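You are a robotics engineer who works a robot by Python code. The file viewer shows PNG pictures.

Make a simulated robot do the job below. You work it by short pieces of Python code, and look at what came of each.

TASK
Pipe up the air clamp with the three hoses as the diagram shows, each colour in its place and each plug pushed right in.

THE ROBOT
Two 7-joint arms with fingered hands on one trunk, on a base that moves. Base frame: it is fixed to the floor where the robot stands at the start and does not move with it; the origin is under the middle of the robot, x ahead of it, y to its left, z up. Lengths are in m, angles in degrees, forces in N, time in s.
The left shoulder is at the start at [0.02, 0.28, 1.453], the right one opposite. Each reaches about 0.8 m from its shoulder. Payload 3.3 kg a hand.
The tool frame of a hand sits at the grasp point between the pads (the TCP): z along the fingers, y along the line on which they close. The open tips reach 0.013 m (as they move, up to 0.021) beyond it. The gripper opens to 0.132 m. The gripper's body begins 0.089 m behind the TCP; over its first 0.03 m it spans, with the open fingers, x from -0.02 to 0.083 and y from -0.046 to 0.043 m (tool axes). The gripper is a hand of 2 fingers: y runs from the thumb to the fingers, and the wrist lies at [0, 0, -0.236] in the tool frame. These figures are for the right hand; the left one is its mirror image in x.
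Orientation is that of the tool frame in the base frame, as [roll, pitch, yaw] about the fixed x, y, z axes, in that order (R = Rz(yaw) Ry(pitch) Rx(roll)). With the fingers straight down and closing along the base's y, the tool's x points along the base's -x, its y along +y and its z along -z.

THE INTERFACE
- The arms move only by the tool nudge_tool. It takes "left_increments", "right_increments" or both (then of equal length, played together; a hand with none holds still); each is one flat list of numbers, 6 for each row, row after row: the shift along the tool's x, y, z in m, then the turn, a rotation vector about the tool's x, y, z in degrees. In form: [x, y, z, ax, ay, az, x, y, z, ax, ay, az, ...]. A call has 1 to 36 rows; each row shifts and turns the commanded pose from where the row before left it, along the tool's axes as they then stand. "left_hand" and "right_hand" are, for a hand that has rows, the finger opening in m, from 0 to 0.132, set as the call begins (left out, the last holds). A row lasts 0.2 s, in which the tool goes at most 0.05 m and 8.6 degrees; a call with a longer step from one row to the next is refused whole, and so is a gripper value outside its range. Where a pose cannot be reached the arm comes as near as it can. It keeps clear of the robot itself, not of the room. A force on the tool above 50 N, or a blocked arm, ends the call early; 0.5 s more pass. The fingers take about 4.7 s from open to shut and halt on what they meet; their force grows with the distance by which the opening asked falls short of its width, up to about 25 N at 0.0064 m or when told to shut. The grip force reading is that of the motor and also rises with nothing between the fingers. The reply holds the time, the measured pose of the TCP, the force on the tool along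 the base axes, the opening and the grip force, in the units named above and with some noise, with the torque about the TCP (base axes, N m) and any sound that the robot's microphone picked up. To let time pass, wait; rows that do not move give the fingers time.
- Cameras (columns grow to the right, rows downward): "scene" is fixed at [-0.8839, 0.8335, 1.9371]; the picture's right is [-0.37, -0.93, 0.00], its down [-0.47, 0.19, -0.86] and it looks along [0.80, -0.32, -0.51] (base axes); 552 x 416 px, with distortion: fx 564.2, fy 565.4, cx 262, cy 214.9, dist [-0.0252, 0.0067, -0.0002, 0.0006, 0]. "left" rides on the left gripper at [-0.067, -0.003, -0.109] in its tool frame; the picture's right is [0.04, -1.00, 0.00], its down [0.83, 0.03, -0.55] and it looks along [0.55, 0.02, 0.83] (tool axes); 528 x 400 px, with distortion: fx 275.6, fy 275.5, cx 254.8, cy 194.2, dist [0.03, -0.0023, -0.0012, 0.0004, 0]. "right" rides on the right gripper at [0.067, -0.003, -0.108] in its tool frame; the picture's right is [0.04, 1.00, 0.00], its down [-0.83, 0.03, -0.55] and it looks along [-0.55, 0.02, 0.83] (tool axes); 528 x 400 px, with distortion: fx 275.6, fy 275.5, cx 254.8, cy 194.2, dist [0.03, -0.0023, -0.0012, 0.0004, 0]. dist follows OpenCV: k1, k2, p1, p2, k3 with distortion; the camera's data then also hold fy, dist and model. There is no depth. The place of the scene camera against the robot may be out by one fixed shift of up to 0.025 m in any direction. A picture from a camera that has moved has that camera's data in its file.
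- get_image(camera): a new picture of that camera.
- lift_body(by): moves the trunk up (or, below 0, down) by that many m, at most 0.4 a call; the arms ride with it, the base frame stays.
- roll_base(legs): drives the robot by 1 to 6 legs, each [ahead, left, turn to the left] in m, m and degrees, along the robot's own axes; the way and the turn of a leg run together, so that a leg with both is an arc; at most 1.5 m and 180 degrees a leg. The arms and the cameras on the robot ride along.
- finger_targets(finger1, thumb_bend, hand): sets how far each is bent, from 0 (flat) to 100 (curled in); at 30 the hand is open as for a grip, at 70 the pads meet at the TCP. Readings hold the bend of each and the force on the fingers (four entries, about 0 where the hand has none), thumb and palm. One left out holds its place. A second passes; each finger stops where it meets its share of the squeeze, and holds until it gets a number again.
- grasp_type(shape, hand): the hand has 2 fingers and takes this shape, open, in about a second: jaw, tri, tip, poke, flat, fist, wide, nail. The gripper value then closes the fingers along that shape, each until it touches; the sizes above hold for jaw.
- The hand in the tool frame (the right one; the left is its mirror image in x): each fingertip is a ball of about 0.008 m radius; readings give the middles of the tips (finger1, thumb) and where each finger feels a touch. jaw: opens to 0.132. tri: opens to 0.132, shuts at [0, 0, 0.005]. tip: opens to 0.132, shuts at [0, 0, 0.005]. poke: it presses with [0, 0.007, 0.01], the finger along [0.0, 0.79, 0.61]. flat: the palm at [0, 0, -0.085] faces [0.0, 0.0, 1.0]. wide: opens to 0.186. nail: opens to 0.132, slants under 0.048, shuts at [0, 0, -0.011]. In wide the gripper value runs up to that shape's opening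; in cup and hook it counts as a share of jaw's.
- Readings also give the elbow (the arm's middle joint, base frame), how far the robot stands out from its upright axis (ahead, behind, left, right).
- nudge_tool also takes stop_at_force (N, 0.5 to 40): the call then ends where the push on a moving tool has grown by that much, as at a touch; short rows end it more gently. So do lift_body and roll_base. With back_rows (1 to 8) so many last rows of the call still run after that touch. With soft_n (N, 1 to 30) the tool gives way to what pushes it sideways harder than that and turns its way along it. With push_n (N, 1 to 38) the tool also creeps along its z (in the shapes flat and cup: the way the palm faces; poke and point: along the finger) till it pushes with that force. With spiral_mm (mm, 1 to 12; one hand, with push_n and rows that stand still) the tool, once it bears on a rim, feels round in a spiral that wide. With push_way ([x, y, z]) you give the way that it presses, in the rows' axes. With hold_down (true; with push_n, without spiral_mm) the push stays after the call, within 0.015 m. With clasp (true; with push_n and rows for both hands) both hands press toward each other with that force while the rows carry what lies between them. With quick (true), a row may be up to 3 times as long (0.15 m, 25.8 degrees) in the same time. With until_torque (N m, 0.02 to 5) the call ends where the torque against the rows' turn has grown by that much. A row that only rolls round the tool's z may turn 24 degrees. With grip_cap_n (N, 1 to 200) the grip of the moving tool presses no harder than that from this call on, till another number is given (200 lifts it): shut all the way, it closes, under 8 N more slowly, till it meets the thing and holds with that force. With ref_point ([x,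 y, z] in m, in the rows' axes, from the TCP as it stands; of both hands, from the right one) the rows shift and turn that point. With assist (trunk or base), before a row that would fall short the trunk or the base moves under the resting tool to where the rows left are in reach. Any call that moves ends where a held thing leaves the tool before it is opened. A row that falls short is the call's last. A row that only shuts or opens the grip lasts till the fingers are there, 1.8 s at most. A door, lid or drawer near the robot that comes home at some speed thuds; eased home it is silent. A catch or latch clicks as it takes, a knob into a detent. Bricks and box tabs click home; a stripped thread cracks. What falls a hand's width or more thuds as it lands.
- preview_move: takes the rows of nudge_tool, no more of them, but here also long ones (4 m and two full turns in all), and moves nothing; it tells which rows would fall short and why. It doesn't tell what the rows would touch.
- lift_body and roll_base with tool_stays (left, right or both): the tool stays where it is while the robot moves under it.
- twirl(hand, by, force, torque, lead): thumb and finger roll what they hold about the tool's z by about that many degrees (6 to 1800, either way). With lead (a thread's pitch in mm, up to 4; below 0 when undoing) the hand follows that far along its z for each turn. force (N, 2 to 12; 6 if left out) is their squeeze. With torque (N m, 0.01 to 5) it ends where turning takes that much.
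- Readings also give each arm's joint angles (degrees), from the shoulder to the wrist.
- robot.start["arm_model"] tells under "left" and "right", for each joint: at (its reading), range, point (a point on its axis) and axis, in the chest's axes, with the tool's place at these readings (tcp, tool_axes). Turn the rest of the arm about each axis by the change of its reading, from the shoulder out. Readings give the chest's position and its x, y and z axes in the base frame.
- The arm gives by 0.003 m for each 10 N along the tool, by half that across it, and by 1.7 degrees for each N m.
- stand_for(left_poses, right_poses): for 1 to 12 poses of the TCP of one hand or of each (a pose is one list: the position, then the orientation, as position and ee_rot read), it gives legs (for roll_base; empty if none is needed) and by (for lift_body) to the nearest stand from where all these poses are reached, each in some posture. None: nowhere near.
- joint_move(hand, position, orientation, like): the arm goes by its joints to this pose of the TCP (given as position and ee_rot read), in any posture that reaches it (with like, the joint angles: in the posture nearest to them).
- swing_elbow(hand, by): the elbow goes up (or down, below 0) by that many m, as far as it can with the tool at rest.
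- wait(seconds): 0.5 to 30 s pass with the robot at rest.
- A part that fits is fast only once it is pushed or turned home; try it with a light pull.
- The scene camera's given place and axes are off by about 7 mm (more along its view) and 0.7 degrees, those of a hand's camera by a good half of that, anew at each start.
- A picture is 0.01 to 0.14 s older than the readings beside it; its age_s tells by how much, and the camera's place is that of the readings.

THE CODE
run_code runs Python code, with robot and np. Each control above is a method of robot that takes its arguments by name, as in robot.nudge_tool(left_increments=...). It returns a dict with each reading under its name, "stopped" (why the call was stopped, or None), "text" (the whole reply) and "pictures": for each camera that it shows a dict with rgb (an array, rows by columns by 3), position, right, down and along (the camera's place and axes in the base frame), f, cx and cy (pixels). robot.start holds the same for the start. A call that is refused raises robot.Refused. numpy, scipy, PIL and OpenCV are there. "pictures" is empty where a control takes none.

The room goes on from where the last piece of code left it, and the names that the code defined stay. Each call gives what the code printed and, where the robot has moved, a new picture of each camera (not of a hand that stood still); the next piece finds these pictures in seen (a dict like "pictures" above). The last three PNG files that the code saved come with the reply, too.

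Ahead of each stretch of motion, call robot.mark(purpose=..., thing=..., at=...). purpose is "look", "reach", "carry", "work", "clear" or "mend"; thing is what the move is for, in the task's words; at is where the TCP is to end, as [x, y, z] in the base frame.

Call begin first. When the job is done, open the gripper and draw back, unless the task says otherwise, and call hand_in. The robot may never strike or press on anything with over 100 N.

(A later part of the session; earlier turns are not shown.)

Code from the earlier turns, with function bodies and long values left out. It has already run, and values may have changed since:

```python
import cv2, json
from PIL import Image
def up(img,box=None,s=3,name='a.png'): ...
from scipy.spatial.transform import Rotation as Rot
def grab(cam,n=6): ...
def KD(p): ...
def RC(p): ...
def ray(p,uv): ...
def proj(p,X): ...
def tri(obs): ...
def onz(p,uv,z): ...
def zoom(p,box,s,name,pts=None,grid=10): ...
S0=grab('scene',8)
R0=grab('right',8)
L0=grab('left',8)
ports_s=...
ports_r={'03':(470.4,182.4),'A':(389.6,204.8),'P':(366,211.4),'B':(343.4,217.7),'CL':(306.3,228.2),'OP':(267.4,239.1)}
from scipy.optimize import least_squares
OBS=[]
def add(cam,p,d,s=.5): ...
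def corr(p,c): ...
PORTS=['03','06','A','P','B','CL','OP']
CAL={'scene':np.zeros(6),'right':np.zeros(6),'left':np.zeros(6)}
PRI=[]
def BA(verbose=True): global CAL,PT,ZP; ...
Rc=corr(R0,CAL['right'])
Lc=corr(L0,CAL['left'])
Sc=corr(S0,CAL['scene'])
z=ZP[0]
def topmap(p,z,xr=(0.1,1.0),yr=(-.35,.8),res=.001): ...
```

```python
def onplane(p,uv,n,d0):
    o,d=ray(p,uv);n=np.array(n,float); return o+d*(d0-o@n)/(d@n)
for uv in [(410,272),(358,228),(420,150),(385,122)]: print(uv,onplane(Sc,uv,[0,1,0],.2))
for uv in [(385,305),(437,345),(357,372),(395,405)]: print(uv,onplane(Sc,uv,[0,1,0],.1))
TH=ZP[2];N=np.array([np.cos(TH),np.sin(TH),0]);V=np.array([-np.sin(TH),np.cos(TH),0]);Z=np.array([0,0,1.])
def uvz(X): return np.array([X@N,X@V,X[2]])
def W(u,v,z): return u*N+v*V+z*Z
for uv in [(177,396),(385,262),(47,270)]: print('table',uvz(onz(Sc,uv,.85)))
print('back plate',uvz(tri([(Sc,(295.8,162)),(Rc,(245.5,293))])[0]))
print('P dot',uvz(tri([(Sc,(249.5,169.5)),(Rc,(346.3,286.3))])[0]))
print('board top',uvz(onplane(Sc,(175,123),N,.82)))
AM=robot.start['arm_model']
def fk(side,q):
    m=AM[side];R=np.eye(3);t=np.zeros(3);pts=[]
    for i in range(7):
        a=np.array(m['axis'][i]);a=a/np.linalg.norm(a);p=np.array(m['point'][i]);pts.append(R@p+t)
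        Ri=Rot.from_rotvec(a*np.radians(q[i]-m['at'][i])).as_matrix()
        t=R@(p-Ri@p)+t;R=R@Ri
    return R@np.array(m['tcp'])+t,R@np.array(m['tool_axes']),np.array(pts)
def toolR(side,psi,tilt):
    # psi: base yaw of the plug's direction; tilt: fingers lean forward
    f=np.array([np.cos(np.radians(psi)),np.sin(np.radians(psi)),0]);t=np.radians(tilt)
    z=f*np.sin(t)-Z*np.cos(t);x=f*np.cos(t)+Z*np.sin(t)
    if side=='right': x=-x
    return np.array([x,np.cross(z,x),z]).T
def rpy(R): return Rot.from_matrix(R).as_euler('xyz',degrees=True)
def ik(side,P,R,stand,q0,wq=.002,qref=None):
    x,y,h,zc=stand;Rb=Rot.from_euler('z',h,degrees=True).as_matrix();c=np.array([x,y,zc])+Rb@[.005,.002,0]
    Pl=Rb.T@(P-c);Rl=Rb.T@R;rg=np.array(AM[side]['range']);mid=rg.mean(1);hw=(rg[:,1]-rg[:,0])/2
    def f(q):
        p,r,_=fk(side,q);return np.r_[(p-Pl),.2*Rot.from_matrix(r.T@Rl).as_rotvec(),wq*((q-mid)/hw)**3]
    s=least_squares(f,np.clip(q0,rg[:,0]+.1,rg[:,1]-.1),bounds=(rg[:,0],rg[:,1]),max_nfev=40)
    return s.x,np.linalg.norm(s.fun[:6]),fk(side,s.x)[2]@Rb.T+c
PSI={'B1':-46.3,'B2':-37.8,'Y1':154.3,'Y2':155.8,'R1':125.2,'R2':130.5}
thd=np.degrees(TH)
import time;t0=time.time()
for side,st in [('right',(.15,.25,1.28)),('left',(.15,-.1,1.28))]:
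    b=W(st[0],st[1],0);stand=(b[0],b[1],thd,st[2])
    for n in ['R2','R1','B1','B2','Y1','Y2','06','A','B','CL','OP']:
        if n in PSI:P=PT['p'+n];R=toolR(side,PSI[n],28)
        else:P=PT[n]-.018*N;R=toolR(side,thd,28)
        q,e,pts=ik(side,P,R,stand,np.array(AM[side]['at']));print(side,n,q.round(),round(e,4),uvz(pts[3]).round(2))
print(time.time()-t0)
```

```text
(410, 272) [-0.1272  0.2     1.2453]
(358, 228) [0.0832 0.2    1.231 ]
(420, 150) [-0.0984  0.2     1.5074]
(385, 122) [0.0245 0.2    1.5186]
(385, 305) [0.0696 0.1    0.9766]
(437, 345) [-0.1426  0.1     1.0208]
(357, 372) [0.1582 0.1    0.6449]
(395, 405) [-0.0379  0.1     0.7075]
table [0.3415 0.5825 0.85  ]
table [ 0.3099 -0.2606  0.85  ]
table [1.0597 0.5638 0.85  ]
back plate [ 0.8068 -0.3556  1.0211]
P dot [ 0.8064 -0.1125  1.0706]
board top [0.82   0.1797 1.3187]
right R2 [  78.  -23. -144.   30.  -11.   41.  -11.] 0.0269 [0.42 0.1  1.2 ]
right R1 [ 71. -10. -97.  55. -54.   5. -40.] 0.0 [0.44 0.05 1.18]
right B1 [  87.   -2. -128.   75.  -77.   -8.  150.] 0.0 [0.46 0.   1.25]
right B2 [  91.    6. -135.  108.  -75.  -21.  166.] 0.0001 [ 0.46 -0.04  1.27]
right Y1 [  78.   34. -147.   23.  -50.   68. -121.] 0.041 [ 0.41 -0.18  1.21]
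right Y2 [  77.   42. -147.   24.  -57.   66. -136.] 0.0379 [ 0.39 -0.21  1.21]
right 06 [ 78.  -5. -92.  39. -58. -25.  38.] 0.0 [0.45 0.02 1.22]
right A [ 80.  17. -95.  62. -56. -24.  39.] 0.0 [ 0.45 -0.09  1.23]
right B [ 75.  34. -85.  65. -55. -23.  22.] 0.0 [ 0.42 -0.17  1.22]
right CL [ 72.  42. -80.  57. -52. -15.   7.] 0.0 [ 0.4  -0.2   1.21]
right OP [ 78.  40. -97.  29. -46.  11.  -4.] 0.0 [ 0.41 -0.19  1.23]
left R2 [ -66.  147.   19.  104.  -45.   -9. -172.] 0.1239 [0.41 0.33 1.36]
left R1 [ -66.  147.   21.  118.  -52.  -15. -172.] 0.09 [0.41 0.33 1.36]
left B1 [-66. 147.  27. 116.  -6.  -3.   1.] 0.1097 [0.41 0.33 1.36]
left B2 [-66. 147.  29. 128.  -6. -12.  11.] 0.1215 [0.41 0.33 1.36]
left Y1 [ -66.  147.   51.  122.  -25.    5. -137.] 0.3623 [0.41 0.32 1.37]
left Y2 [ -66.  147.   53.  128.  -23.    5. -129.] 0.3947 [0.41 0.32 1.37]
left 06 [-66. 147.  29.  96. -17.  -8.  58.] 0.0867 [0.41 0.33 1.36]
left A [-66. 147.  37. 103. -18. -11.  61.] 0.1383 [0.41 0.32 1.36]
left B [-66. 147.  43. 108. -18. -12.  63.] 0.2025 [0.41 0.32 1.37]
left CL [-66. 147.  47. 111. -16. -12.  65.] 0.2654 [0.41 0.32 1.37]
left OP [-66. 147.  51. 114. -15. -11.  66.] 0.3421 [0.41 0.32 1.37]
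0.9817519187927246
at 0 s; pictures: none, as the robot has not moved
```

```python
for uv in [(300,54),(385,18),(100,137)]: print('edge',uvz(onz(Rc,uv,.85)))
for uv in [(118,164),(440,5)]: print('edge',uvz(onz(Lc,uv,.85)))
def targets(tilt):
    T={}
    for n in ['R2','B','B1','06','R1','CL','B2','P','Y1','A','Y2','OP']:
        if n in PSI:T[n]=(PT['p'+n],toolR('right',PSI[n],tilt),PSI[n])
        else:T[n]=(PT[n]-.018*N,toolR('right',thd,tilt),thd)
    return T
def test(st,tilt,pr=False):
    b=W(st[0],st[1],0);stand=(b[0],b[1],thd+st[2],st[3]);es={}
    for n,(P,R,psi) in targets(tilt).items():
        q,e,pts=ik('right',P,R,stand,np.array([80,20,-90,60,-50,0,35-(psi-thd-st[2])]));es[n]=round(e,3)
        if pr:print(n,q.round(),round(e,4),uvz(pts[3]).round(2))
    return es
t0=time.time()
for h in [0,20,35]:
  for vs in [-.1,-.05]:
    for zc in [1.15,1.22]:
        st=(.15,vs+.28*np.cos(np.radians(h)),h,zc);es=test(st,27);print(np.round(st,2),{k:float(v) for k,v in es.items() if v>0})
print(time.time()-t0)
```

```text
edge [ 0.3598 -0.0616  0.85  ]
edge [0.36  0.102 0.85 ]
edge [ 0.3621 -0.5477  0.85  ]
edge [0.3623 0.5595 0.85  ]
edge [ 0.3645 -0.1518  0.85  ]
[0.15 0.18 0.   1.15] {'R2': 0.046, 'Y1': 0.018, 'Y2': 0.013}
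[0.15 0.18 0.   1.22] {'R2': 0.054, 'R1': 0.005, 'Y1': 0.016, 'Y2': 0.009}
[0.15 0.23 0.   1.15] {'R2': 0.02, 'Y1': 0.034, 'Y2': 0.031}
[0.15 0.23 0.   1.22] {'R2': 0.028, 'Y1': 0.031, 'Y2': 0.027}
[ 0.15  0.16 20.    1.15] {'B1': 0.017, 'B2': 0.05, 'Y1': 0.01}
[ 0.15  0.16 20.    1.22] {'B1': 0.014, 'B2': 0.047}
[ 0.15  0.21 20.    1.15] {'B1': 0.016, 'B2': 0.044, 'Y1': 0.027}
[ 0.15  0.21 20.    1.22] {'B1': 0.014, 'B2': 0.042}
[ 0.15  0.13 35.    1.15] {'B1': 0.05, 'B2': 0.084}
[ 0.15  0.13 35.    1.22] {'B1': 0.047, 'B2': 0.079}
[ 0.15  0.18 35.    1.15] {'B1': 0.049, 'B2': 0.075}
[ 0.15  0.18 35.    1.22] {'B1': 0.046, 'B2': 0.07}
9.253276824951172
at 0 s; pictures: none, as the robot has not moved
```

```python
T=targets(27)
def pose6(P,R): return [float(a) for a in np.r_[P,rpy(R)]]
for names in [list(T),['R2','B','B1','06','R1','CL','B2','P'],['Y1','A','Y2','OP']]:
    try: print(robot.stand_for(right_poses=[pose6(*T[n][:2]) for n in names])['text'])
    except Exception as e: print(e)
for st in [(.17,.30,0,1.24),(.18,.2,8,1.25),(.17,.08,5,1.24)]:
    print(st);test(st,27,True)
```

```text
legs: [[0.0, 0.0, 90.0]]
by: -0.3
legs: [[0.075, 0.3, 0.0], [0.0, 0.0, 60.0]]
by: -0.1
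legs: [[0.15, 0.15, 0.0], [0.0, 0.0, 30.0]]
by: -0.3
(0.17, 0.3, 0, 1.24)
R2 [  84.  -18. -124.   36.  -40.   39.  -34.] 0.0001 [0.46 0.13 1.2 ]
B [ 84.  43. -93.  74. -57. -16.  27.] 0.0 [ 0.42 -0.16  1.21]
B1 [  98.    8. -132.   96.  -74.   -8.  157.] 0.0 [ 0.48 -0.    1.26]
06 [  88.    8. -102.   65.  -63.  -19.   55.] 0.0 [0.48 0.01 1.23]
R1 [ 78.   4. -99.  81. -53.   2. -26.] 0.0 [0.48 0.03 1.18]
CL [ 81.  50. -89.  62. -56.  -7.   9.] 0.0 [ 0.4  -0.18  1.21]
B2 [ 100.   15. -139.  124.  -73.  -22.  168.] 0.0001 [ 0.48 -0.04  1.27]
P [ 86.  36. -97.  77. -59. -18.  37.] 0.0 [ 0.44 -0.13  1.22]
Y1 [  85.   40. -147.   26.  -62.   64. -134.] 0.0463 [ 0.42 -0.16  1.2 ]
A [  88.   28. -100.   76.  -60.  -19.   45.] 0.0 [ 0.46 -0.09  1.23]
Y2 [  83.   48. -147.   25.  -67.   61. -148.] 0.0471 [ 0.39 -0.19  1.19]
OP [  86.   43. -110.   27.  -47.   23.   -2.] 0.0001 [ 0.42 -0.16  1.21]
(0.18, 0.2, 8, 1.25)
R2 [  84.  -23. -138.   36.  -21.   39.   -8.] 0.0064 [0.48 0.09 1.2 ]
B [  87.   45. -101.   93.  -61.  -25.   52.] 0.0 [ 0.49 -0.23  1.23]
B1 [  94.    0. -128.   95.  -79.   -3.  172.] 0.0001 [ 0.52 -0.01  1.25]
06 [  89.    1. -106.   64.  -66.  -20.   71.] 0.0 [ 0.53 -0.01  1.24]
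R1 [ 74.  -6. -96.  70. -54.  -4. -22.] 0.0 [0.5  0.02 1.17]
CL [ 80.  60. -91.  90. -58. -21.  33.] 0.0 [ 0.44 -0.29  1.22]
B2 [  90.   13. -123.  117.  -84.  -13.  172.] 0.0289 [ 0.53 -0.08  1.24]
P [  90.   35. -105.   91.  -62.  -25.   61.] 0.0 [ 0.51 -0.18  1.24]
Y1 [  89.   49. -144.   46.  -64.   59. -125.] 0.0001 [ 0.47 -0.25  1.22]
A [  91.   24. -108.   86.  -63.  -23.   68.] 0.0 [ 0.53 -0.13  1.25]
Y2 [  90.   60. -143.   49.  -69.   53. -139.] 0.0001 [ 0.43 -0.29  1.23]
OP [ 73.  69. -82.  78. -54. -11.  13.] 0.0 [ 0.4  -0.32  1.22]
(0.17, 0.08, 5, 1.24)
R2 [  75.  -23. -107.   39.  -33.   11.  -31.] 0.0884 [ 0.45 -0.04  1.17]
B [  91.   18. -106.   77.  -63.  -20.   63.] 0.0 [ 0.5  -0.24  1.24]
B1 [  89.  -23. -124.   60.  -84.    6.  157.] 0.0075 [ 0.46 -0.04  1.22]
06 [ 63. -23. -42.  32. -23. -71. -18.] 0.0091 [ 0.44 -0.05  1.14]
R1 [ 69. -23. -93.  47. -47.  -4. -33.] 0.0434 [ 0.44 -0.04  1.15]
CL [  89.   35. -103.   85.  -61.  -22.   52.] 0.0 [ 0.48 -0.32  1.23]
B2 [  92.  -16. -122.   92.  -84.    1.  172.] 0.0128 [ 0.48 -0.07  1.24]
P [  90.    7. -106.   68.  -64.  -19.   65.] 0.0 [ 0.51 -0.18  1.24]
Y1 [  91.   44. -126.   67.  -65.   41. -104.] 0.0 [ 0.45 -0.37  1.23]
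A [ 86.  -4. -98.  51. -68. -22.  59.] 0.0 [ 0.5  -0.12  1.22]
Y2 [  93.   60. -125.   78.  -69.   34. -111.] 0.0 [ 0.4  -0.42  1.23]
OP [ 84.  51. -94.  84. -58. -19.  33.] 0.0 [ 0.44 -0.39  1.22]
at 0 s; pictures: scene
```

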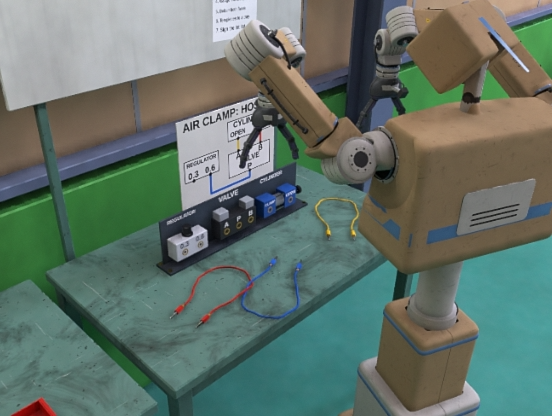

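```python
zoom(L0,(250,30,450,270),4,'a.png');zoom(S0,(120,280,552,416),3,'b.png',grid=20)
for z in [.15,.25,.3]:
    print(z,[onz(Lc,uv,z).round(3) for uv in [(272,100),(277,163),(395,53),(370,49)]])
print(uvz(onz(Rc,(179,78),0)))
print(uvz(onz(Sc,(178,397),.85)),uvz(onz(Sc,(47,268),.85)))
```

```text
0.15 [array([0.059, 0.255, 0.15 ]), array([-0.262,  0.229,  0.15 ]), array([ 0.226, -0.253,  0.15 ]), array([ 0.246, -0.148,  0.15 ])]
0.25 [array([0.086, 0.26 , 0.25 ]), array([-0.21 ,  0.237,  0.25 ]), array([ 0.24 , -0.208,  0.25 ]), array([ 0.258, -0.111,  0.25 ])]
0.3 [array([0.1  , 0.263, 0.3  ]), array([-0.184,  0.24 ,  0.3  ]), array([ 0.247, -0.186,  0.3  ]), array([ 0.264, -0.093,  0.3  ])]
[ 0.3905 -0.5695  0.    ]
[0.3373 0.5827 0.85  ] [1.0702 0.5586 0.85  ]
at 0 s; pictures: a.png, b.png
```

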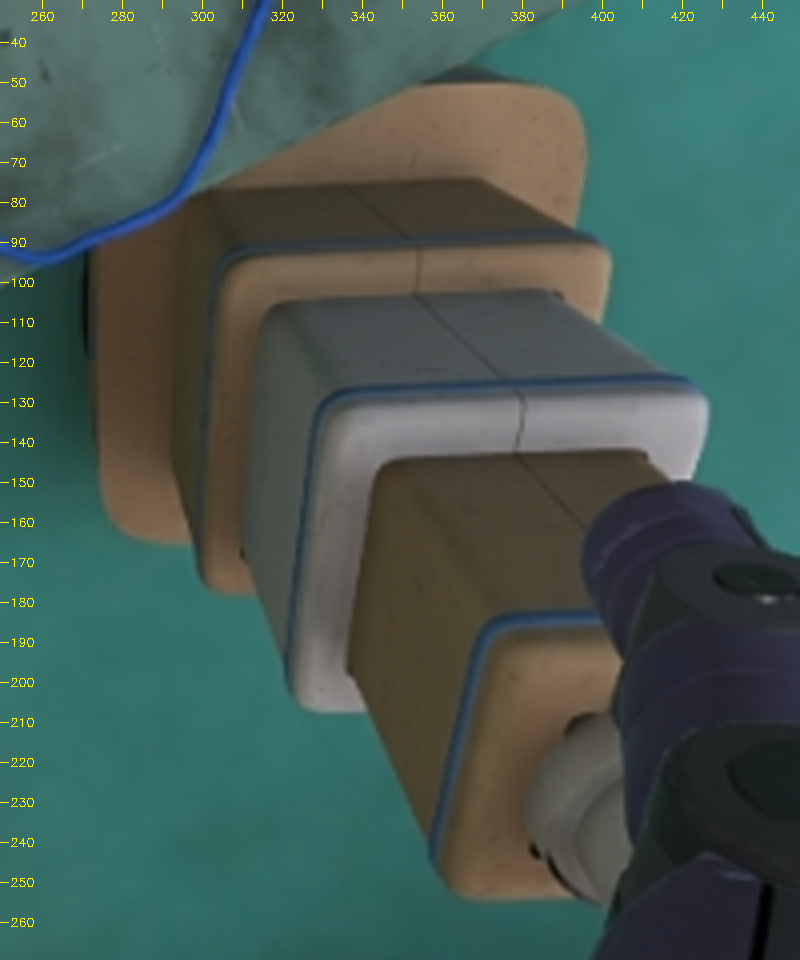

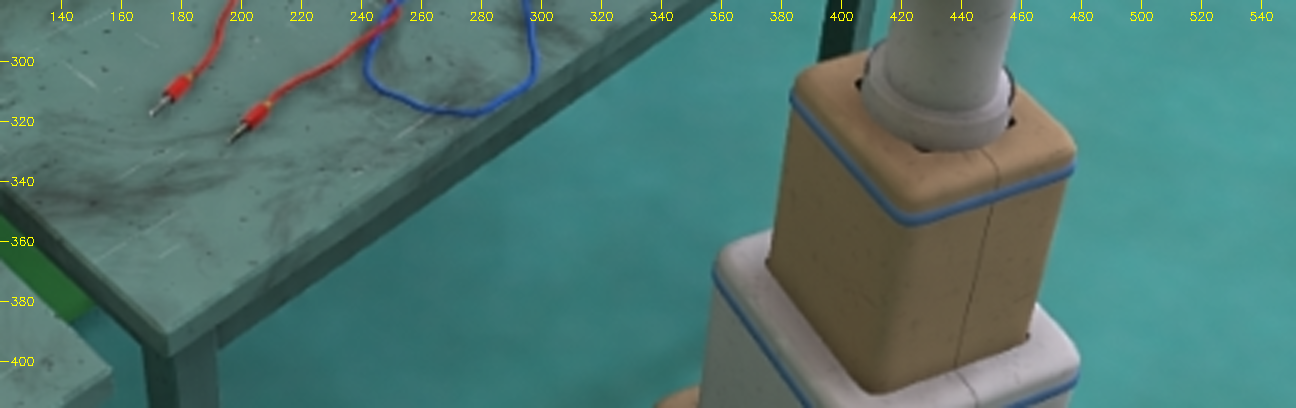

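```python
def legclear(st):
    h=np.radians(st[2]);best=9
    for L in [(.365,.53),(.405,.53),(.365,.57)]:
        d=np.array(L)-st[:2];l=np.array([d[0]*np.cos(h)+d[1]*np.sin(h),-d[0]*np.sin(h)+d[1]*np.cos(h)])
        q=np.abs(l)-[.26-.05,.255-.05];best=min(best,np.linalg.norm(np.maximum(q,0))-.05)
    return best
def test2(st,names,tilt=28):
    b=W(st[0],st[1],0);stand=(b[0],b[1],thd+st[2],st[3]);out=[];T=targets(tilt)
    for n in names:
        P,R,psi=T[n];q,e,pts=ik('right',P,R,stand,np.array([80,20,-90,60,-50,0,35-(psi-thd-st[2])]));out.append('%s %.3f %s'%(n,e,q[[1,2,3,4,6]].round()))
    print(st,'leg %.3f'%legclear(np.array(st)),*out)
for st in [(.19,.22,5,1.24),(.2,.23,3,1.24),(.19,.2,10,1.26),(.16,.2,15,1.28),(.12,.26,20,1.26),(.1,.3,20,1.26),(.1,.38,12,1.26),(.08,.42,10,1.26)]: test2(st,['R2','B1','B2','CL'])
```

```text
(0.19, 0.22, 5, 1.24) leg 0.039 R2 0.001 [ -23. -133.   38.  -26.  -14.] B1 0.000 [  -1. -129.   98.  -79.  172.] B2 0.028 [  13. -124.  120.  -84.  172.] CL 0.000 [ 59. -91.  90. -57.  30.]
(0.2, 0.23, 3, 1.24) leg 0.035 R2 0.000 [ -23. -126.   38.  -35.  -23.] B1 0.000 [  -1. -129.   99.  -79.  172.] B2 0.027 [  13. -125.  122.  -84.  172.] CL 0.000 [ 58. -91.  89. -57.  29.]
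(0.19, 0.2, 10, 1.26) leg 0.042 R2 0.000 [ -21. -125.   33.  -36.  -23.] B1 0.007 [   3. -124.   95.  -84.  172.] B2 0.039 [  15. -123.  118.  -84.  172.] CL 0.000 [ 65. -87.  96. -56.  33.]
(0.16, 0.2, 15, 1.28) leg 0.045 R2 0.000 [ -17. -131.   28.  -29.  -19.] B1 0.000 [   9. -124.   93.  -84.  172.] B2 0.031 [  21. -124.  115.  -84.  172.] CL 0.000 [ 69. -78.  92. -53.  29.]
(0.12, 0.26, 20, 1.26) leg 0.063 R2 0.000 [   6. -100.   46.  -52.  -43.] B1 0.000 [  24. -135.  103.  -75.  169.] B2 0.016 [  38. -129.  126.  -84.  172.] CL 0.000 [ 78. -72.  82. -51.  18.]
(0.1, 0.3, 20, 1.26) leg 0.068 R2 0.000 [  12. -101.   49.  -53.  -46.] B1 0.000 [  32. -134.  101.  -75.  160.] B2 0.000 [  39. -142.  126.  -76.  171.] CL 0.000 [ 76. -73.  68. -50.   9.]
(0.1, 0.38, 12, 1.26) leg 0.030 R2 0.000 [  10. -107.   44.  -53.  -54.] B1 0.000 [  37. -128.   93.  -75.  141.] B2 0.000 [  53. -132.  117.  -76.  142.] CL 0.000 [  53. -105.   27.  -44.   -1.]
(0.08, 0.42, 10, 1.26) leg 0.040 R2 0.000 [   7. -120.   34.  -47.  -54.] B1 0.000 [  40. -122.   83.  -74.  126.] B2 0.000 [  60. -121.  108.  -74.  122.] CL 0.016 [  44. -147.   11.   -5.   42.]
at 0 s; pictures: none, as the robot has not moved
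```

```python
ST1=(.10,.33,17,1.26);print(legclear(np.array(ST1)))
def show(r):
    global LAST
    LAST=r
    print('t',r['time_s'],'stop',r['stopped'],'uvz',uvz(np.array(r['right_position'])),'rot',r['right_ee_rot'],'F',uvz(np.array(r['right_ft_force'])).round(1),'w',r['right_gripper_width'],'gf',r['right_gripper_force'],'q',r['right_joint angles'],'base',r['robot x, y, heading'],'chest',r['chest position'][2])
robot.mark(purpose='reach',thing='red hose plug',at=[float(a) for a in PT['pR2']])
r=robot.roll_base(legs=[[.042,.171,39.8]]);show(r)
R1_=grab('right');L1_=grab('left')
```

```text
0.05189510127475171
t 2.7 stop None uvz [0.3852 0.2587 1.3604] rot [-179.8, -0.1, -140.2] F [ 0.  -0.4  0.2] w 0.1318 gf 0.1 q [133.5, -12.2, -103.0, 71.4, -83.8, 47.3, 81.1] base [-0.0229, 0.1742, 40.1] chest 1.4526
at 3 s; pictures: scene, right, left
```

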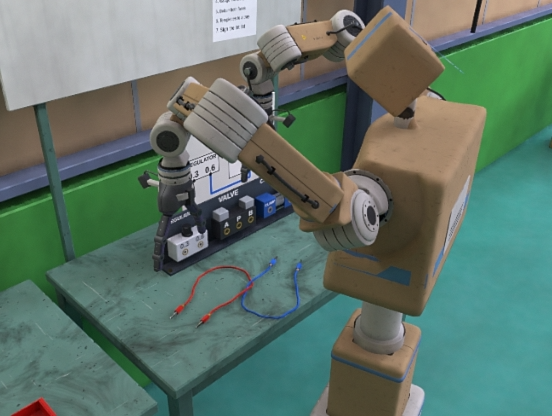

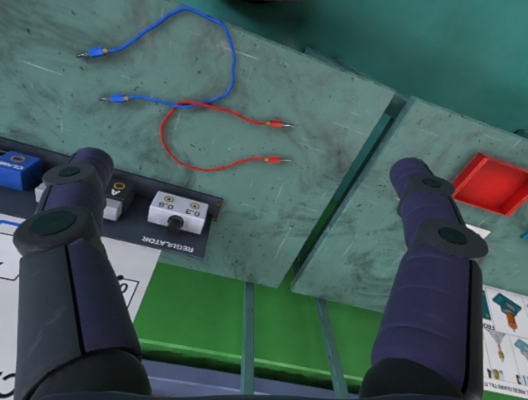

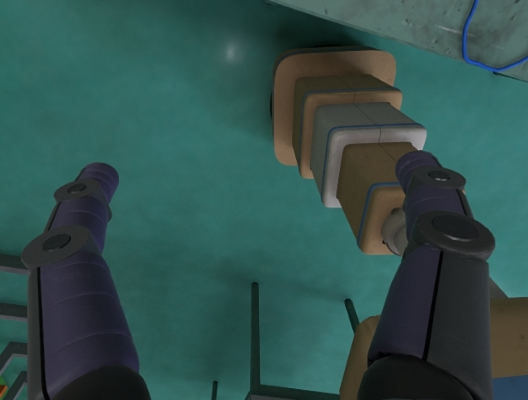

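```python
for uv in [(255,285),(348,300),(215,382)]: print(onz(L1_,uv,0))
c=corr(R1_,CAL['right'])
nm=['03','06','A','CL','pR1','pR2','pB1','pB2','pR1c','pR2c','c1']
uv=proj(c,[PT[n] for n in nm]);print(dict(zip(nm,uv.round(1).tolist())))
zoom(R1_,(100,105,310,230),6,'a.png',uv);zoom(R1_,(0,30,150,180),6,'b.png',uv)
```

```text
[-1.3599 -0.4349  0.    ]
[-1.0374 -1.1667  0.    ]
[-2.9516 -1.0937  0.    ]
{'03': [194.8, 203.6], '06': [169.0, 196.7], 'A': [119.6, 183.5], 'CL': [18.0, 156.4], 'pR1': [275.2, 121.4], 'pR2': [273.0, 157.5], 'pB1': [117.2, 95.4], 'pB2': [95.4, 49.3], 'pR1c': [267.8, 120.5], 'pR2c': [265.9, 157.1], 'c1': [222.8, 197.3]}
at 3 s; pictures: a.png, b.png
```

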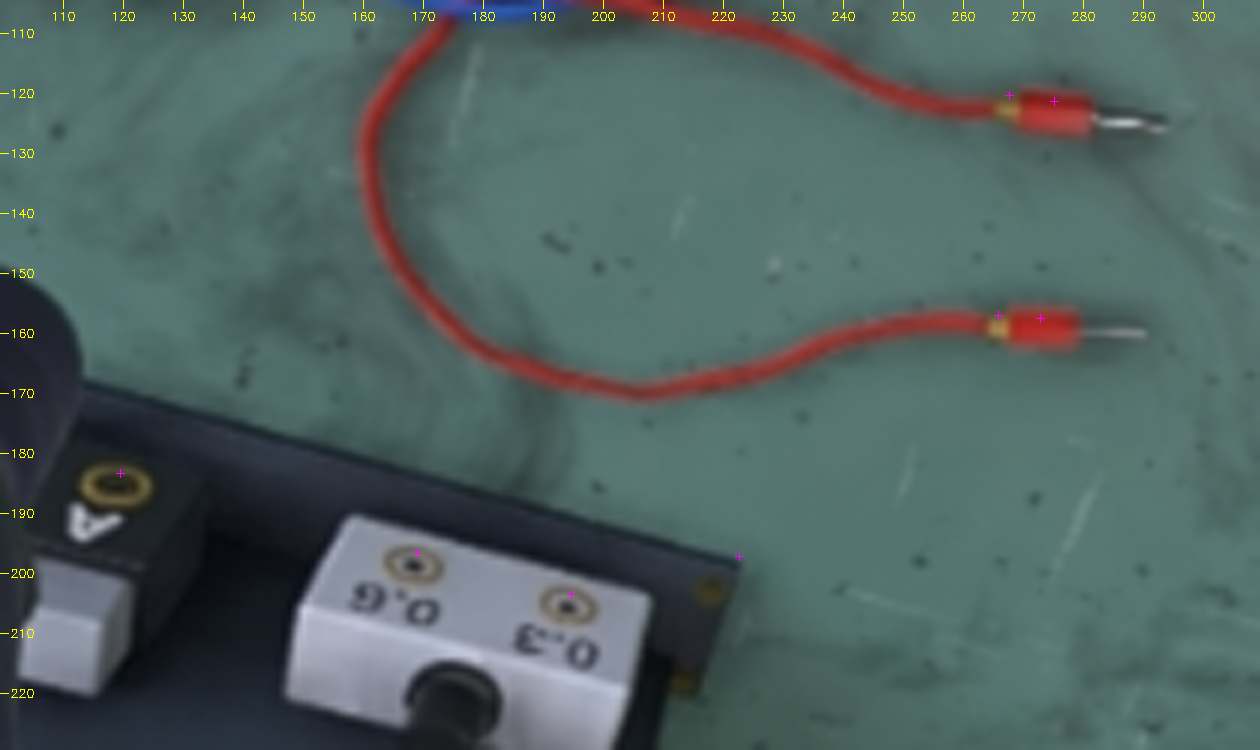

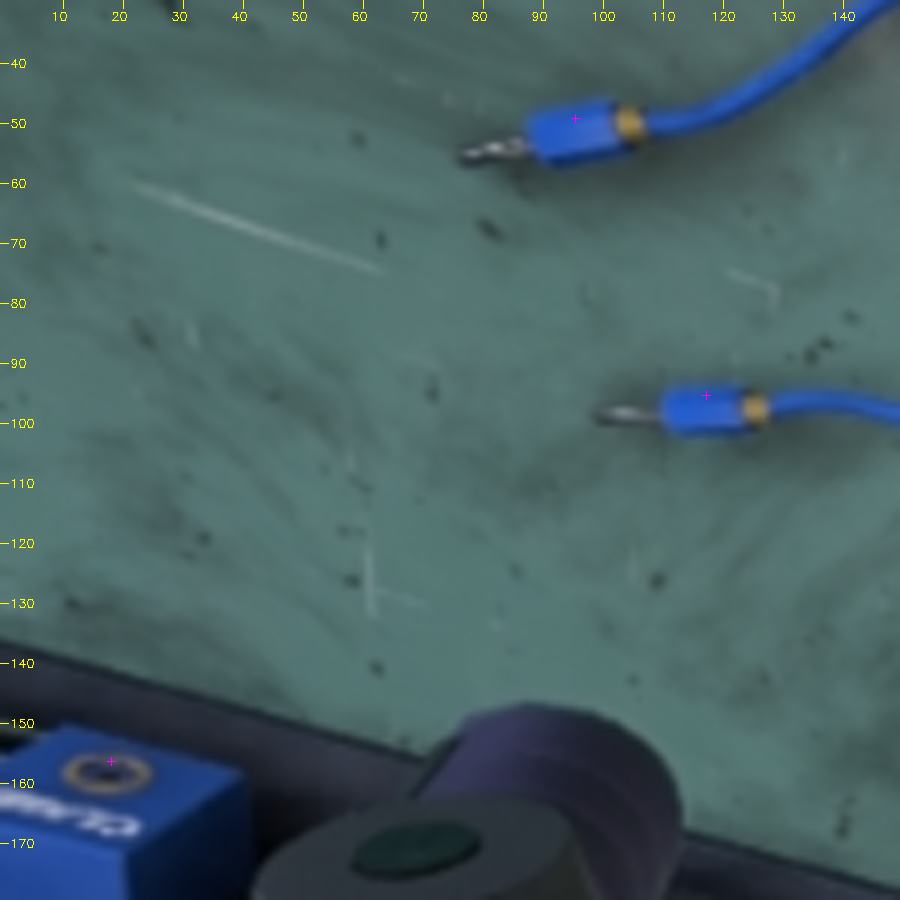

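```python
def zp(box,s,X,Y): return (box[0]+X/s-.5,box[1]+Y/s-.5)
b=(100,105);add('right',R1_,{k:zp(b,6,*v) for k,v in {'03':(568,606),'06':(413,565.5),'A':(116,484),'pR1':(1055,114),'pR2':(1043,329),'pR1c':(1008,110),'pR2c':(998,328)}.items()},.4)
b=(0,30);add('right',R1_,{k:zp(b,6,*v) for k,v in {'CL':(107,774),'pB1':(703,410),'pB2':(574,133)}.items()},.4)
s=BA()
def drive_to(st):
    x,y,h=LAST['robot x, y, heading'];b=W(st[0],st[1],0);dh=thd+st[2]-h
    if abs(dh)<1:dh=0
    a=np.radians(h+dh/2);d=b[:2]-[x,y];k=np.sinc(dh/360)
    return [[float((d[0]*np.cos(a)+d[1]*np.sin(a))/k),float((-d[0]*np.sin(a)+d[1]*np.cos(a))/k),float(dh)]]
lg=drive_to(ST1);print(lg)
show(robot.roll_base(legs=lg))
R2_=grab('right')
show(robot.lift_body(by=-.19))
R3_=grab('right')
```

```text
cost 10.301365338464999 128 g [0.8601 0.9128 0.3953 0.7527] 22.65082472480374
scene [-0.0082  0.0035 -0.0092] [0.2129 0.4422 0.2177]
right [0.0021 0.0009 0.0011] [-0.084   0.1231  0.5922]
left [-0.0007  0.0019  0.0008] [-0.2648 -0.0306 -0.1541]
03 [0.6036 0.508  0.9129]
06 [0.6284 0.4488 0.9128]
A [0.6728 0.342  0.9128]
B [0.7166 0.2373 0.9128]
CL [0.7542 0.1473 0.9128]
OP [0.7961 0.0468 0.9128]
P [0.6947 0.2897 0.9128]
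c1 [0.5755 0.5679 0.8574]
c2 [ 0.8274 -0.0434  0.8589]
pB1 [0.516  0.2365 0.8604]
pB2 [0.4629 0.1665 0.8603]
pR1 [0.3301 0.5273 0.8601]
pR1c [0.3403 0.5131 0.8601]
pR2 [0.3982 0.5865 0.86  ]
pR2c [0.4092 0.5725 0.8603]
pY1 [ 0.6101 -0.0195  0.86  ]
pY2 [ 0.5742 -0.1014  0.86  ]
[[0.09747907987245641, 0.13830636373198424, 0.0]]
t 4.8 stop None uvz [0.4403 0.417  1.3603] rot [-179.9, 0.0, -140.2] F [-0.  -0.1  0. ] w 0.1318 gf 0.0 q [133.5, -11.9, -102.8, 71.7, -83.8, 47.1, 81.3] base [-0.0331, 0.3412, 39.9] chest 1.4519
t 7.7 stop None uvz [0.4388 0.4162 1.1709] rot [-179.9, 0.0, -140.2] F [-0.6 -0.2  0.4] w 0.1318 gf 0.0 q [134.4, -11.8, -102.6, 72.3, -83.6, 47.2, 81.9] base [-0.033, 0.341, 39.9] chest 1.2622
at 8 s; pictures: scene, right, left
```

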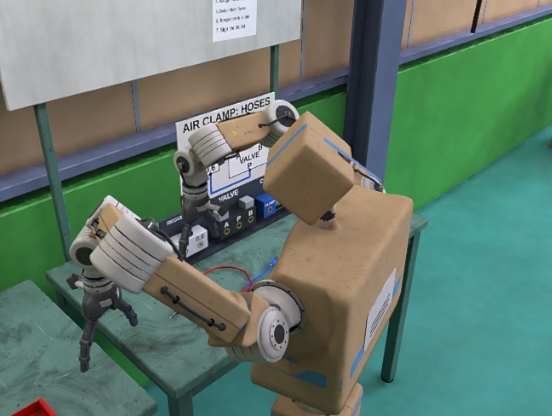

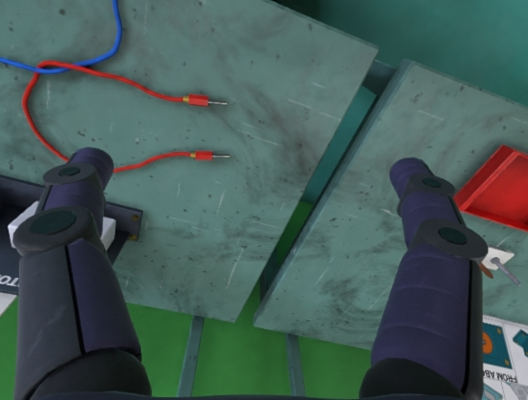

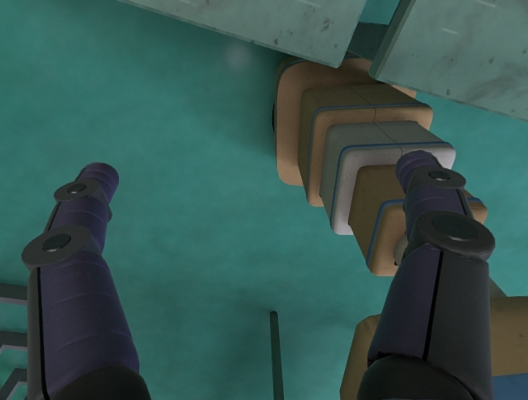

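```python
nm=['03','06','A','pR1','pR2','pB1','pB2','pR1c','pR2c','c1']
zoom(R3_,(100,80,250,230),7,'a.png',proj(corr(R3_,CAL['right']),[PT[n] for n in nm]))
zoom(R2_,(0,10,240,200),5,'b.png',proj(corr(R2_,CAL['right']),[PT[n] for n in nm]))
for i in range(3):
    p=robot.get_image(camera='right')['pictures']['right'];print(p['position'],p['along'],p['right'])
print(LAST['text'])
```

```text
[0.1914 0.5118 1.2814] [ 0.4089  0.3694 -0.8345] [-0.6731  0.7395 -0.0024]
[0.1914 0.5118 1.2814] [ 0.4089  0.3694 -0.8345] [-0.6731  0.7395 -0.0024]
[0.1914 0.5118 1.2814] [ 0.4089  0.3694 -0.8345] [-0.6731  0.7395 -0.0024]
time_s: 7.7
left_position: [0.0203, 0.8099, 1.1361]
left_ee_rot: [-179.9, -0.1, -140.1]
left_ft_force: [0.9, -0.2, -0.3]
left_wrist_torque: [0.02, -0.03, 0.01]
left_gripper_width: 0.1319
left_gripper_force: 0.1
left_shape: jaw
left_bend: [30.0, 30.0]
left_finger forces: [0.0, 0.1, 0.0, 0.0, 0.0, 0.0]
left_fingertips: [[0.0003, 0.0728, 0.005], [-0.0006, -0.0753, 0.0053]]
left_joint angles: [-23.3, 146.5, 33.9, 115.3, -59.6, 41.7, -113.6]
left_elbow: [-0.1949, 0.7609, 1.484]
right_position: [0.2404, 0.5549, 1.1709]
right_ee_rot: [-179.9, 0.0, -140.2]
right_ft_force: [-0.5, -0.4, 0.4]
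right_wrist_torque: [-0.02, 0.01, 0.0]
right_gripper_width: 0.1318
right_gripper_force: 0.0
right_shape: jaw
right_bend: [30.0, 30.0]
right_finger forces: [0.0, 0.0, 0.0, 0.0, 0.0, 0.0]
right_fingertips: [[0.0001, 0.0743, 0.0051], [0.0005, -0.0742, 0.0045]]
right_joint angles: [134.4, -11.8, -102.6, 72.3, -83.6, 47.2, 81.9]
right_elbow: [0.2685, 0.3385, 1.4534]
trunk travel left (down, up): [-0.544, 0.216]
robot x, y, heading: [-0.033, 0.341, 39.9]
stands out: [0.433, 0.304, 0.503, 0.34]
chest position: [-0.0271, 0.3454, 1.2622]
chest axes: [[0.767, 0.6415, -0.0144], [-0.6416, 0.767, -0.0016], [0.0101, 0.0105, 0.9999]]
at 8 s; pictures: a.png, b.png
```

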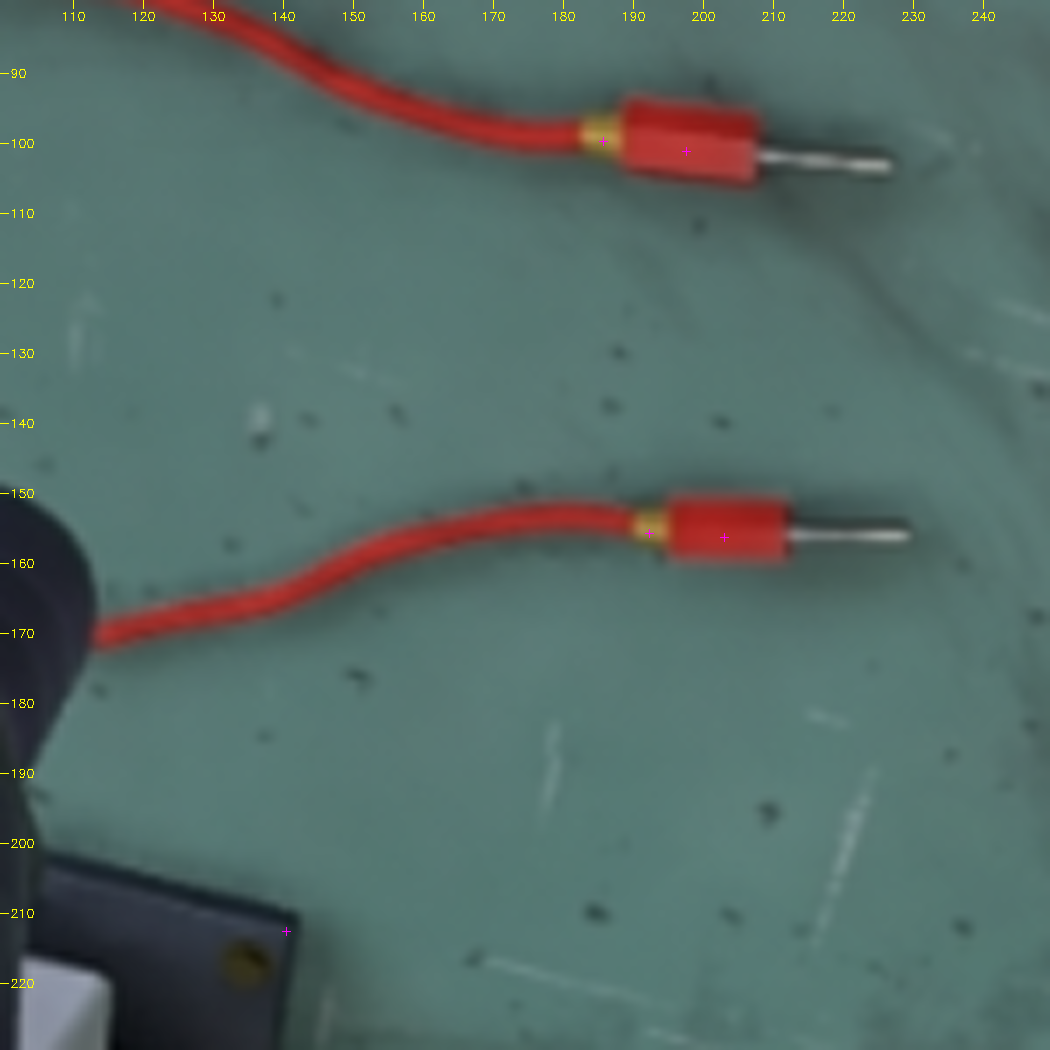

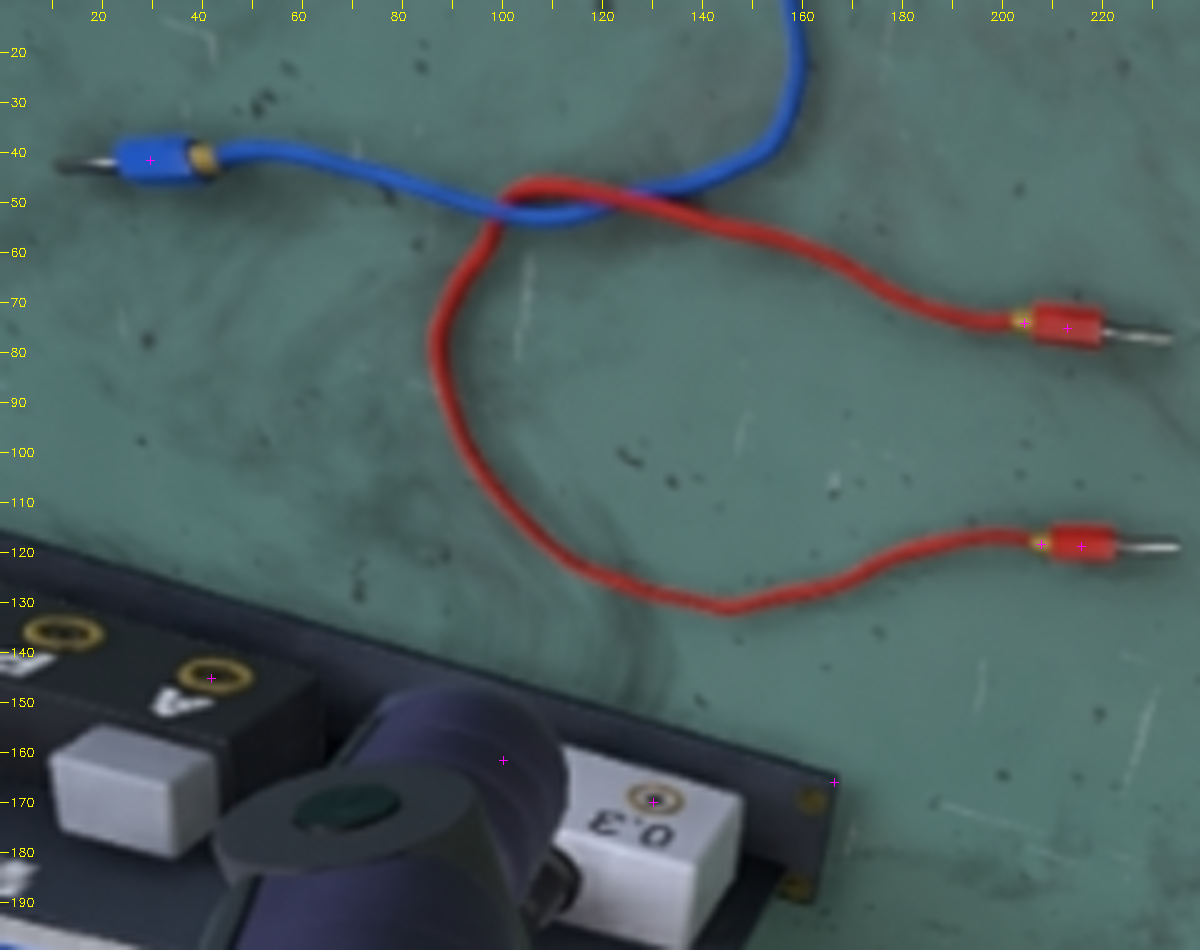

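```python
b=(100,80);add('right',R3_,{k:zp(b,7,*v) for k,v in {'pR1':(689,141),'pR2':(728,531),'pR1c':(603,136),'pR2c':(651,527)}.items()},.6)
b=(0,10);add('right',R2_,{k:zp(b,5,*v) for k,v in {'pR1':(1068,325),'pR2':(1083,544),'pR1c':(1024,321),'pR2c':(1041,543),'03':(655,799),'A':(215,676),'P':(63,633),'pB1':(154,160)}.items()},.5)
OBS[:]=[o for o in OBS if o[2] not in('c1','c2')]
s=BA(False);print(CAL['right'][:3],np.degrees(CAL['right'][3:]),ZP,PT['pR2'],PT['B'],PT['CL'])
c=corr(R3_,CAL['right']);z=ZP[0];b=(100,80)
q=[onz(c,zp(b,7,*v),z) for v in [(633,526),(668,528),(789,533),(909,536),(728,499),(728,563)]]
print([np.linalg.norm(q[i+1]-q[i]) for i in (0,1,2,4)]);d=q[3]-q[0];psi=np.degrees(np.arctan2(d[1],d[0]));print(psi)
from scipy.interpolate import PchipInterpolator
def cur():
    return np.array(LAST['right_position']),Rot.from_euler('xyz',LAST['right_ee_rot'],degrees=True).as_matrix()
def par(R):
    # psi, tilt, roll (about the plug's way)
    y=R[:,1];psi=np.degrees(np.arctan2(-y[0],y[1]));f=np.array([np.cos(np.radians(psi)),np.sin(np.radians(psi)),0])
    return psi,np.degrees(np.arcsin(np.clip(R[:,2]@f,-1,1)))
def rows_from(poses,start=None):
    P,R=start or cur();out=[]
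    for P2,R2 in poses:
        out+=list(R.T@(P2-P))+list(Rot.from_matrix(R.T@R2).as_rotvec(degrees=True));P,R=P2,R2
    return [float(a) for a in out]
def path(wps,v=.04,w=7.5,nmin=2):
    P,R=cur();ps,tl=par(R)
    ps+=360*round((wps[0][1]-ps)/360) if abs(wps[0][1]-ps)>300 else 0
    e0=Rot.from_matrix(toolR('right',ps,tl).T@R).as_rotvec()
    K=np.array([np.r_[P,ps,tl]]+[np.r_[a,b_,c_] for a,b_,c_ in wps])
    cost=lambda D:np.maximum(np.linalg.norm(D[:,:3],axis=1)/v,np.linalg.norm(D[:,3:],axis=1)/w)+1e-6
    s=np.r_[0,np.cumsum(cost(np.diff(K,axis=0)))];F=PchipInterpolator(s,K)(np.linspace(0,s[-1],400))
    s=np.r_[0,np.cumsum(cost(np.diff(F,axis=0)))];n=max(nmin,int(np.ceil(s[-1]+1.8)))
    sp=np.ones(n);sp[[0,-1]]=.35
    if n>3: sp[[1,-2]]=.75
    ss=np.cumsum(sp)/sp.sum();out=[]
    for a in ss:
        k=np.array([np.interp(a*s[-1],s,F[:,j]) for j in range(5)])
        out.append((k[:3],toolR('right',k[3],k[4])@Rot.from_rotvec(e0*(1-a)).as_matrix()))
    return rows_from(out)
def go(wps,hand=None,v=.04,w=7.5,nmin=2,**kw):
    rows=path(wps,v,w,nmin)
    if hand is not None: kw['right_hand']=hand
    r=robot.nudge_tool(right_increments=rows,**kw);show(r);return r
def prev(wps,v=.04,w=7.5):
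    rows=path(wps,v,w);print(len(rows)//6,robot.preview_move(right_increments=rows)['text'])
TILT=28
def fdir(psi): return np.array([np.cos(np.radians(psi)),np.sin(np.radians(psi)),0])
wp=[(PT['pR2']+.05*Z-.01*fdir(psi),psi,TILT)]
prev(wp)
```

```text
[0.0036 0.0025 0.0022] [0.0715 0.2034 0.4317] [0.8594 0.9114 0.3991 0.7534] [0.3963 0.5881 0.8592] [0.7164 0.2401 0.9114] [0.7545 0.15   0.9114]
[np.float64(0.008263002637475324), np.float64(0.02870980871926502), np.float64(0.02862859548037525), np.float64(0.016808926916082493)]
129.75151121019192
15 every row is in reach
right fingertips at the last pose, as now bent (base frame): [[0.344, 0.533, 0.905], [0.457, 0.628, 0.905]]
at 8 s; pictures: scene
```

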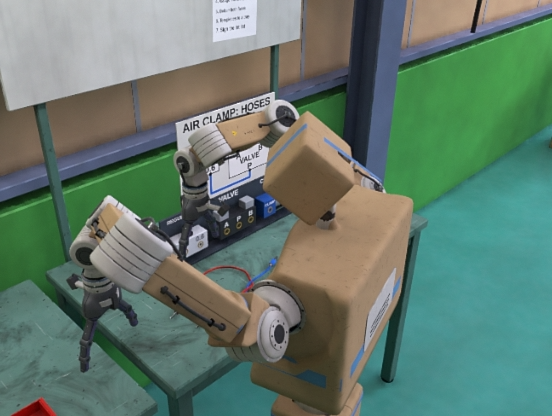

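```python
robot.mark(purpose='reach',thing='red hose plug',at=[float(a) for a in PT['pR2']])
r=go(wp,hand=.045)
R4_=grab('right');print(r['right_fingertips'],r['right_bend'])
c=corr(R4_,CAL['right'])
zoom(R4_,(130,60,400,260),4,'a.png',proj(c,[PT['pR2'],PT['pR2c']]))
```

```text
t 11.8 stop None uvz [0.596  0.3716 0.9105] rot [-179.9, 28.3, -50.4] F [ 0.   0.3 -0.2] w 0.046 gf 0.0 q [95.8, 15.8, -125.9, 70.0, -31.5, 28.9, -22.1] base [-0.033, 0.341, 39.9] chest 1.2635
[[0.0001, 0.0302, 0.0047], [-0.0002, -0.0317, 0.0046]] [56.0, 56.0]
at 12 s; pictures: scene, right, a.png
```

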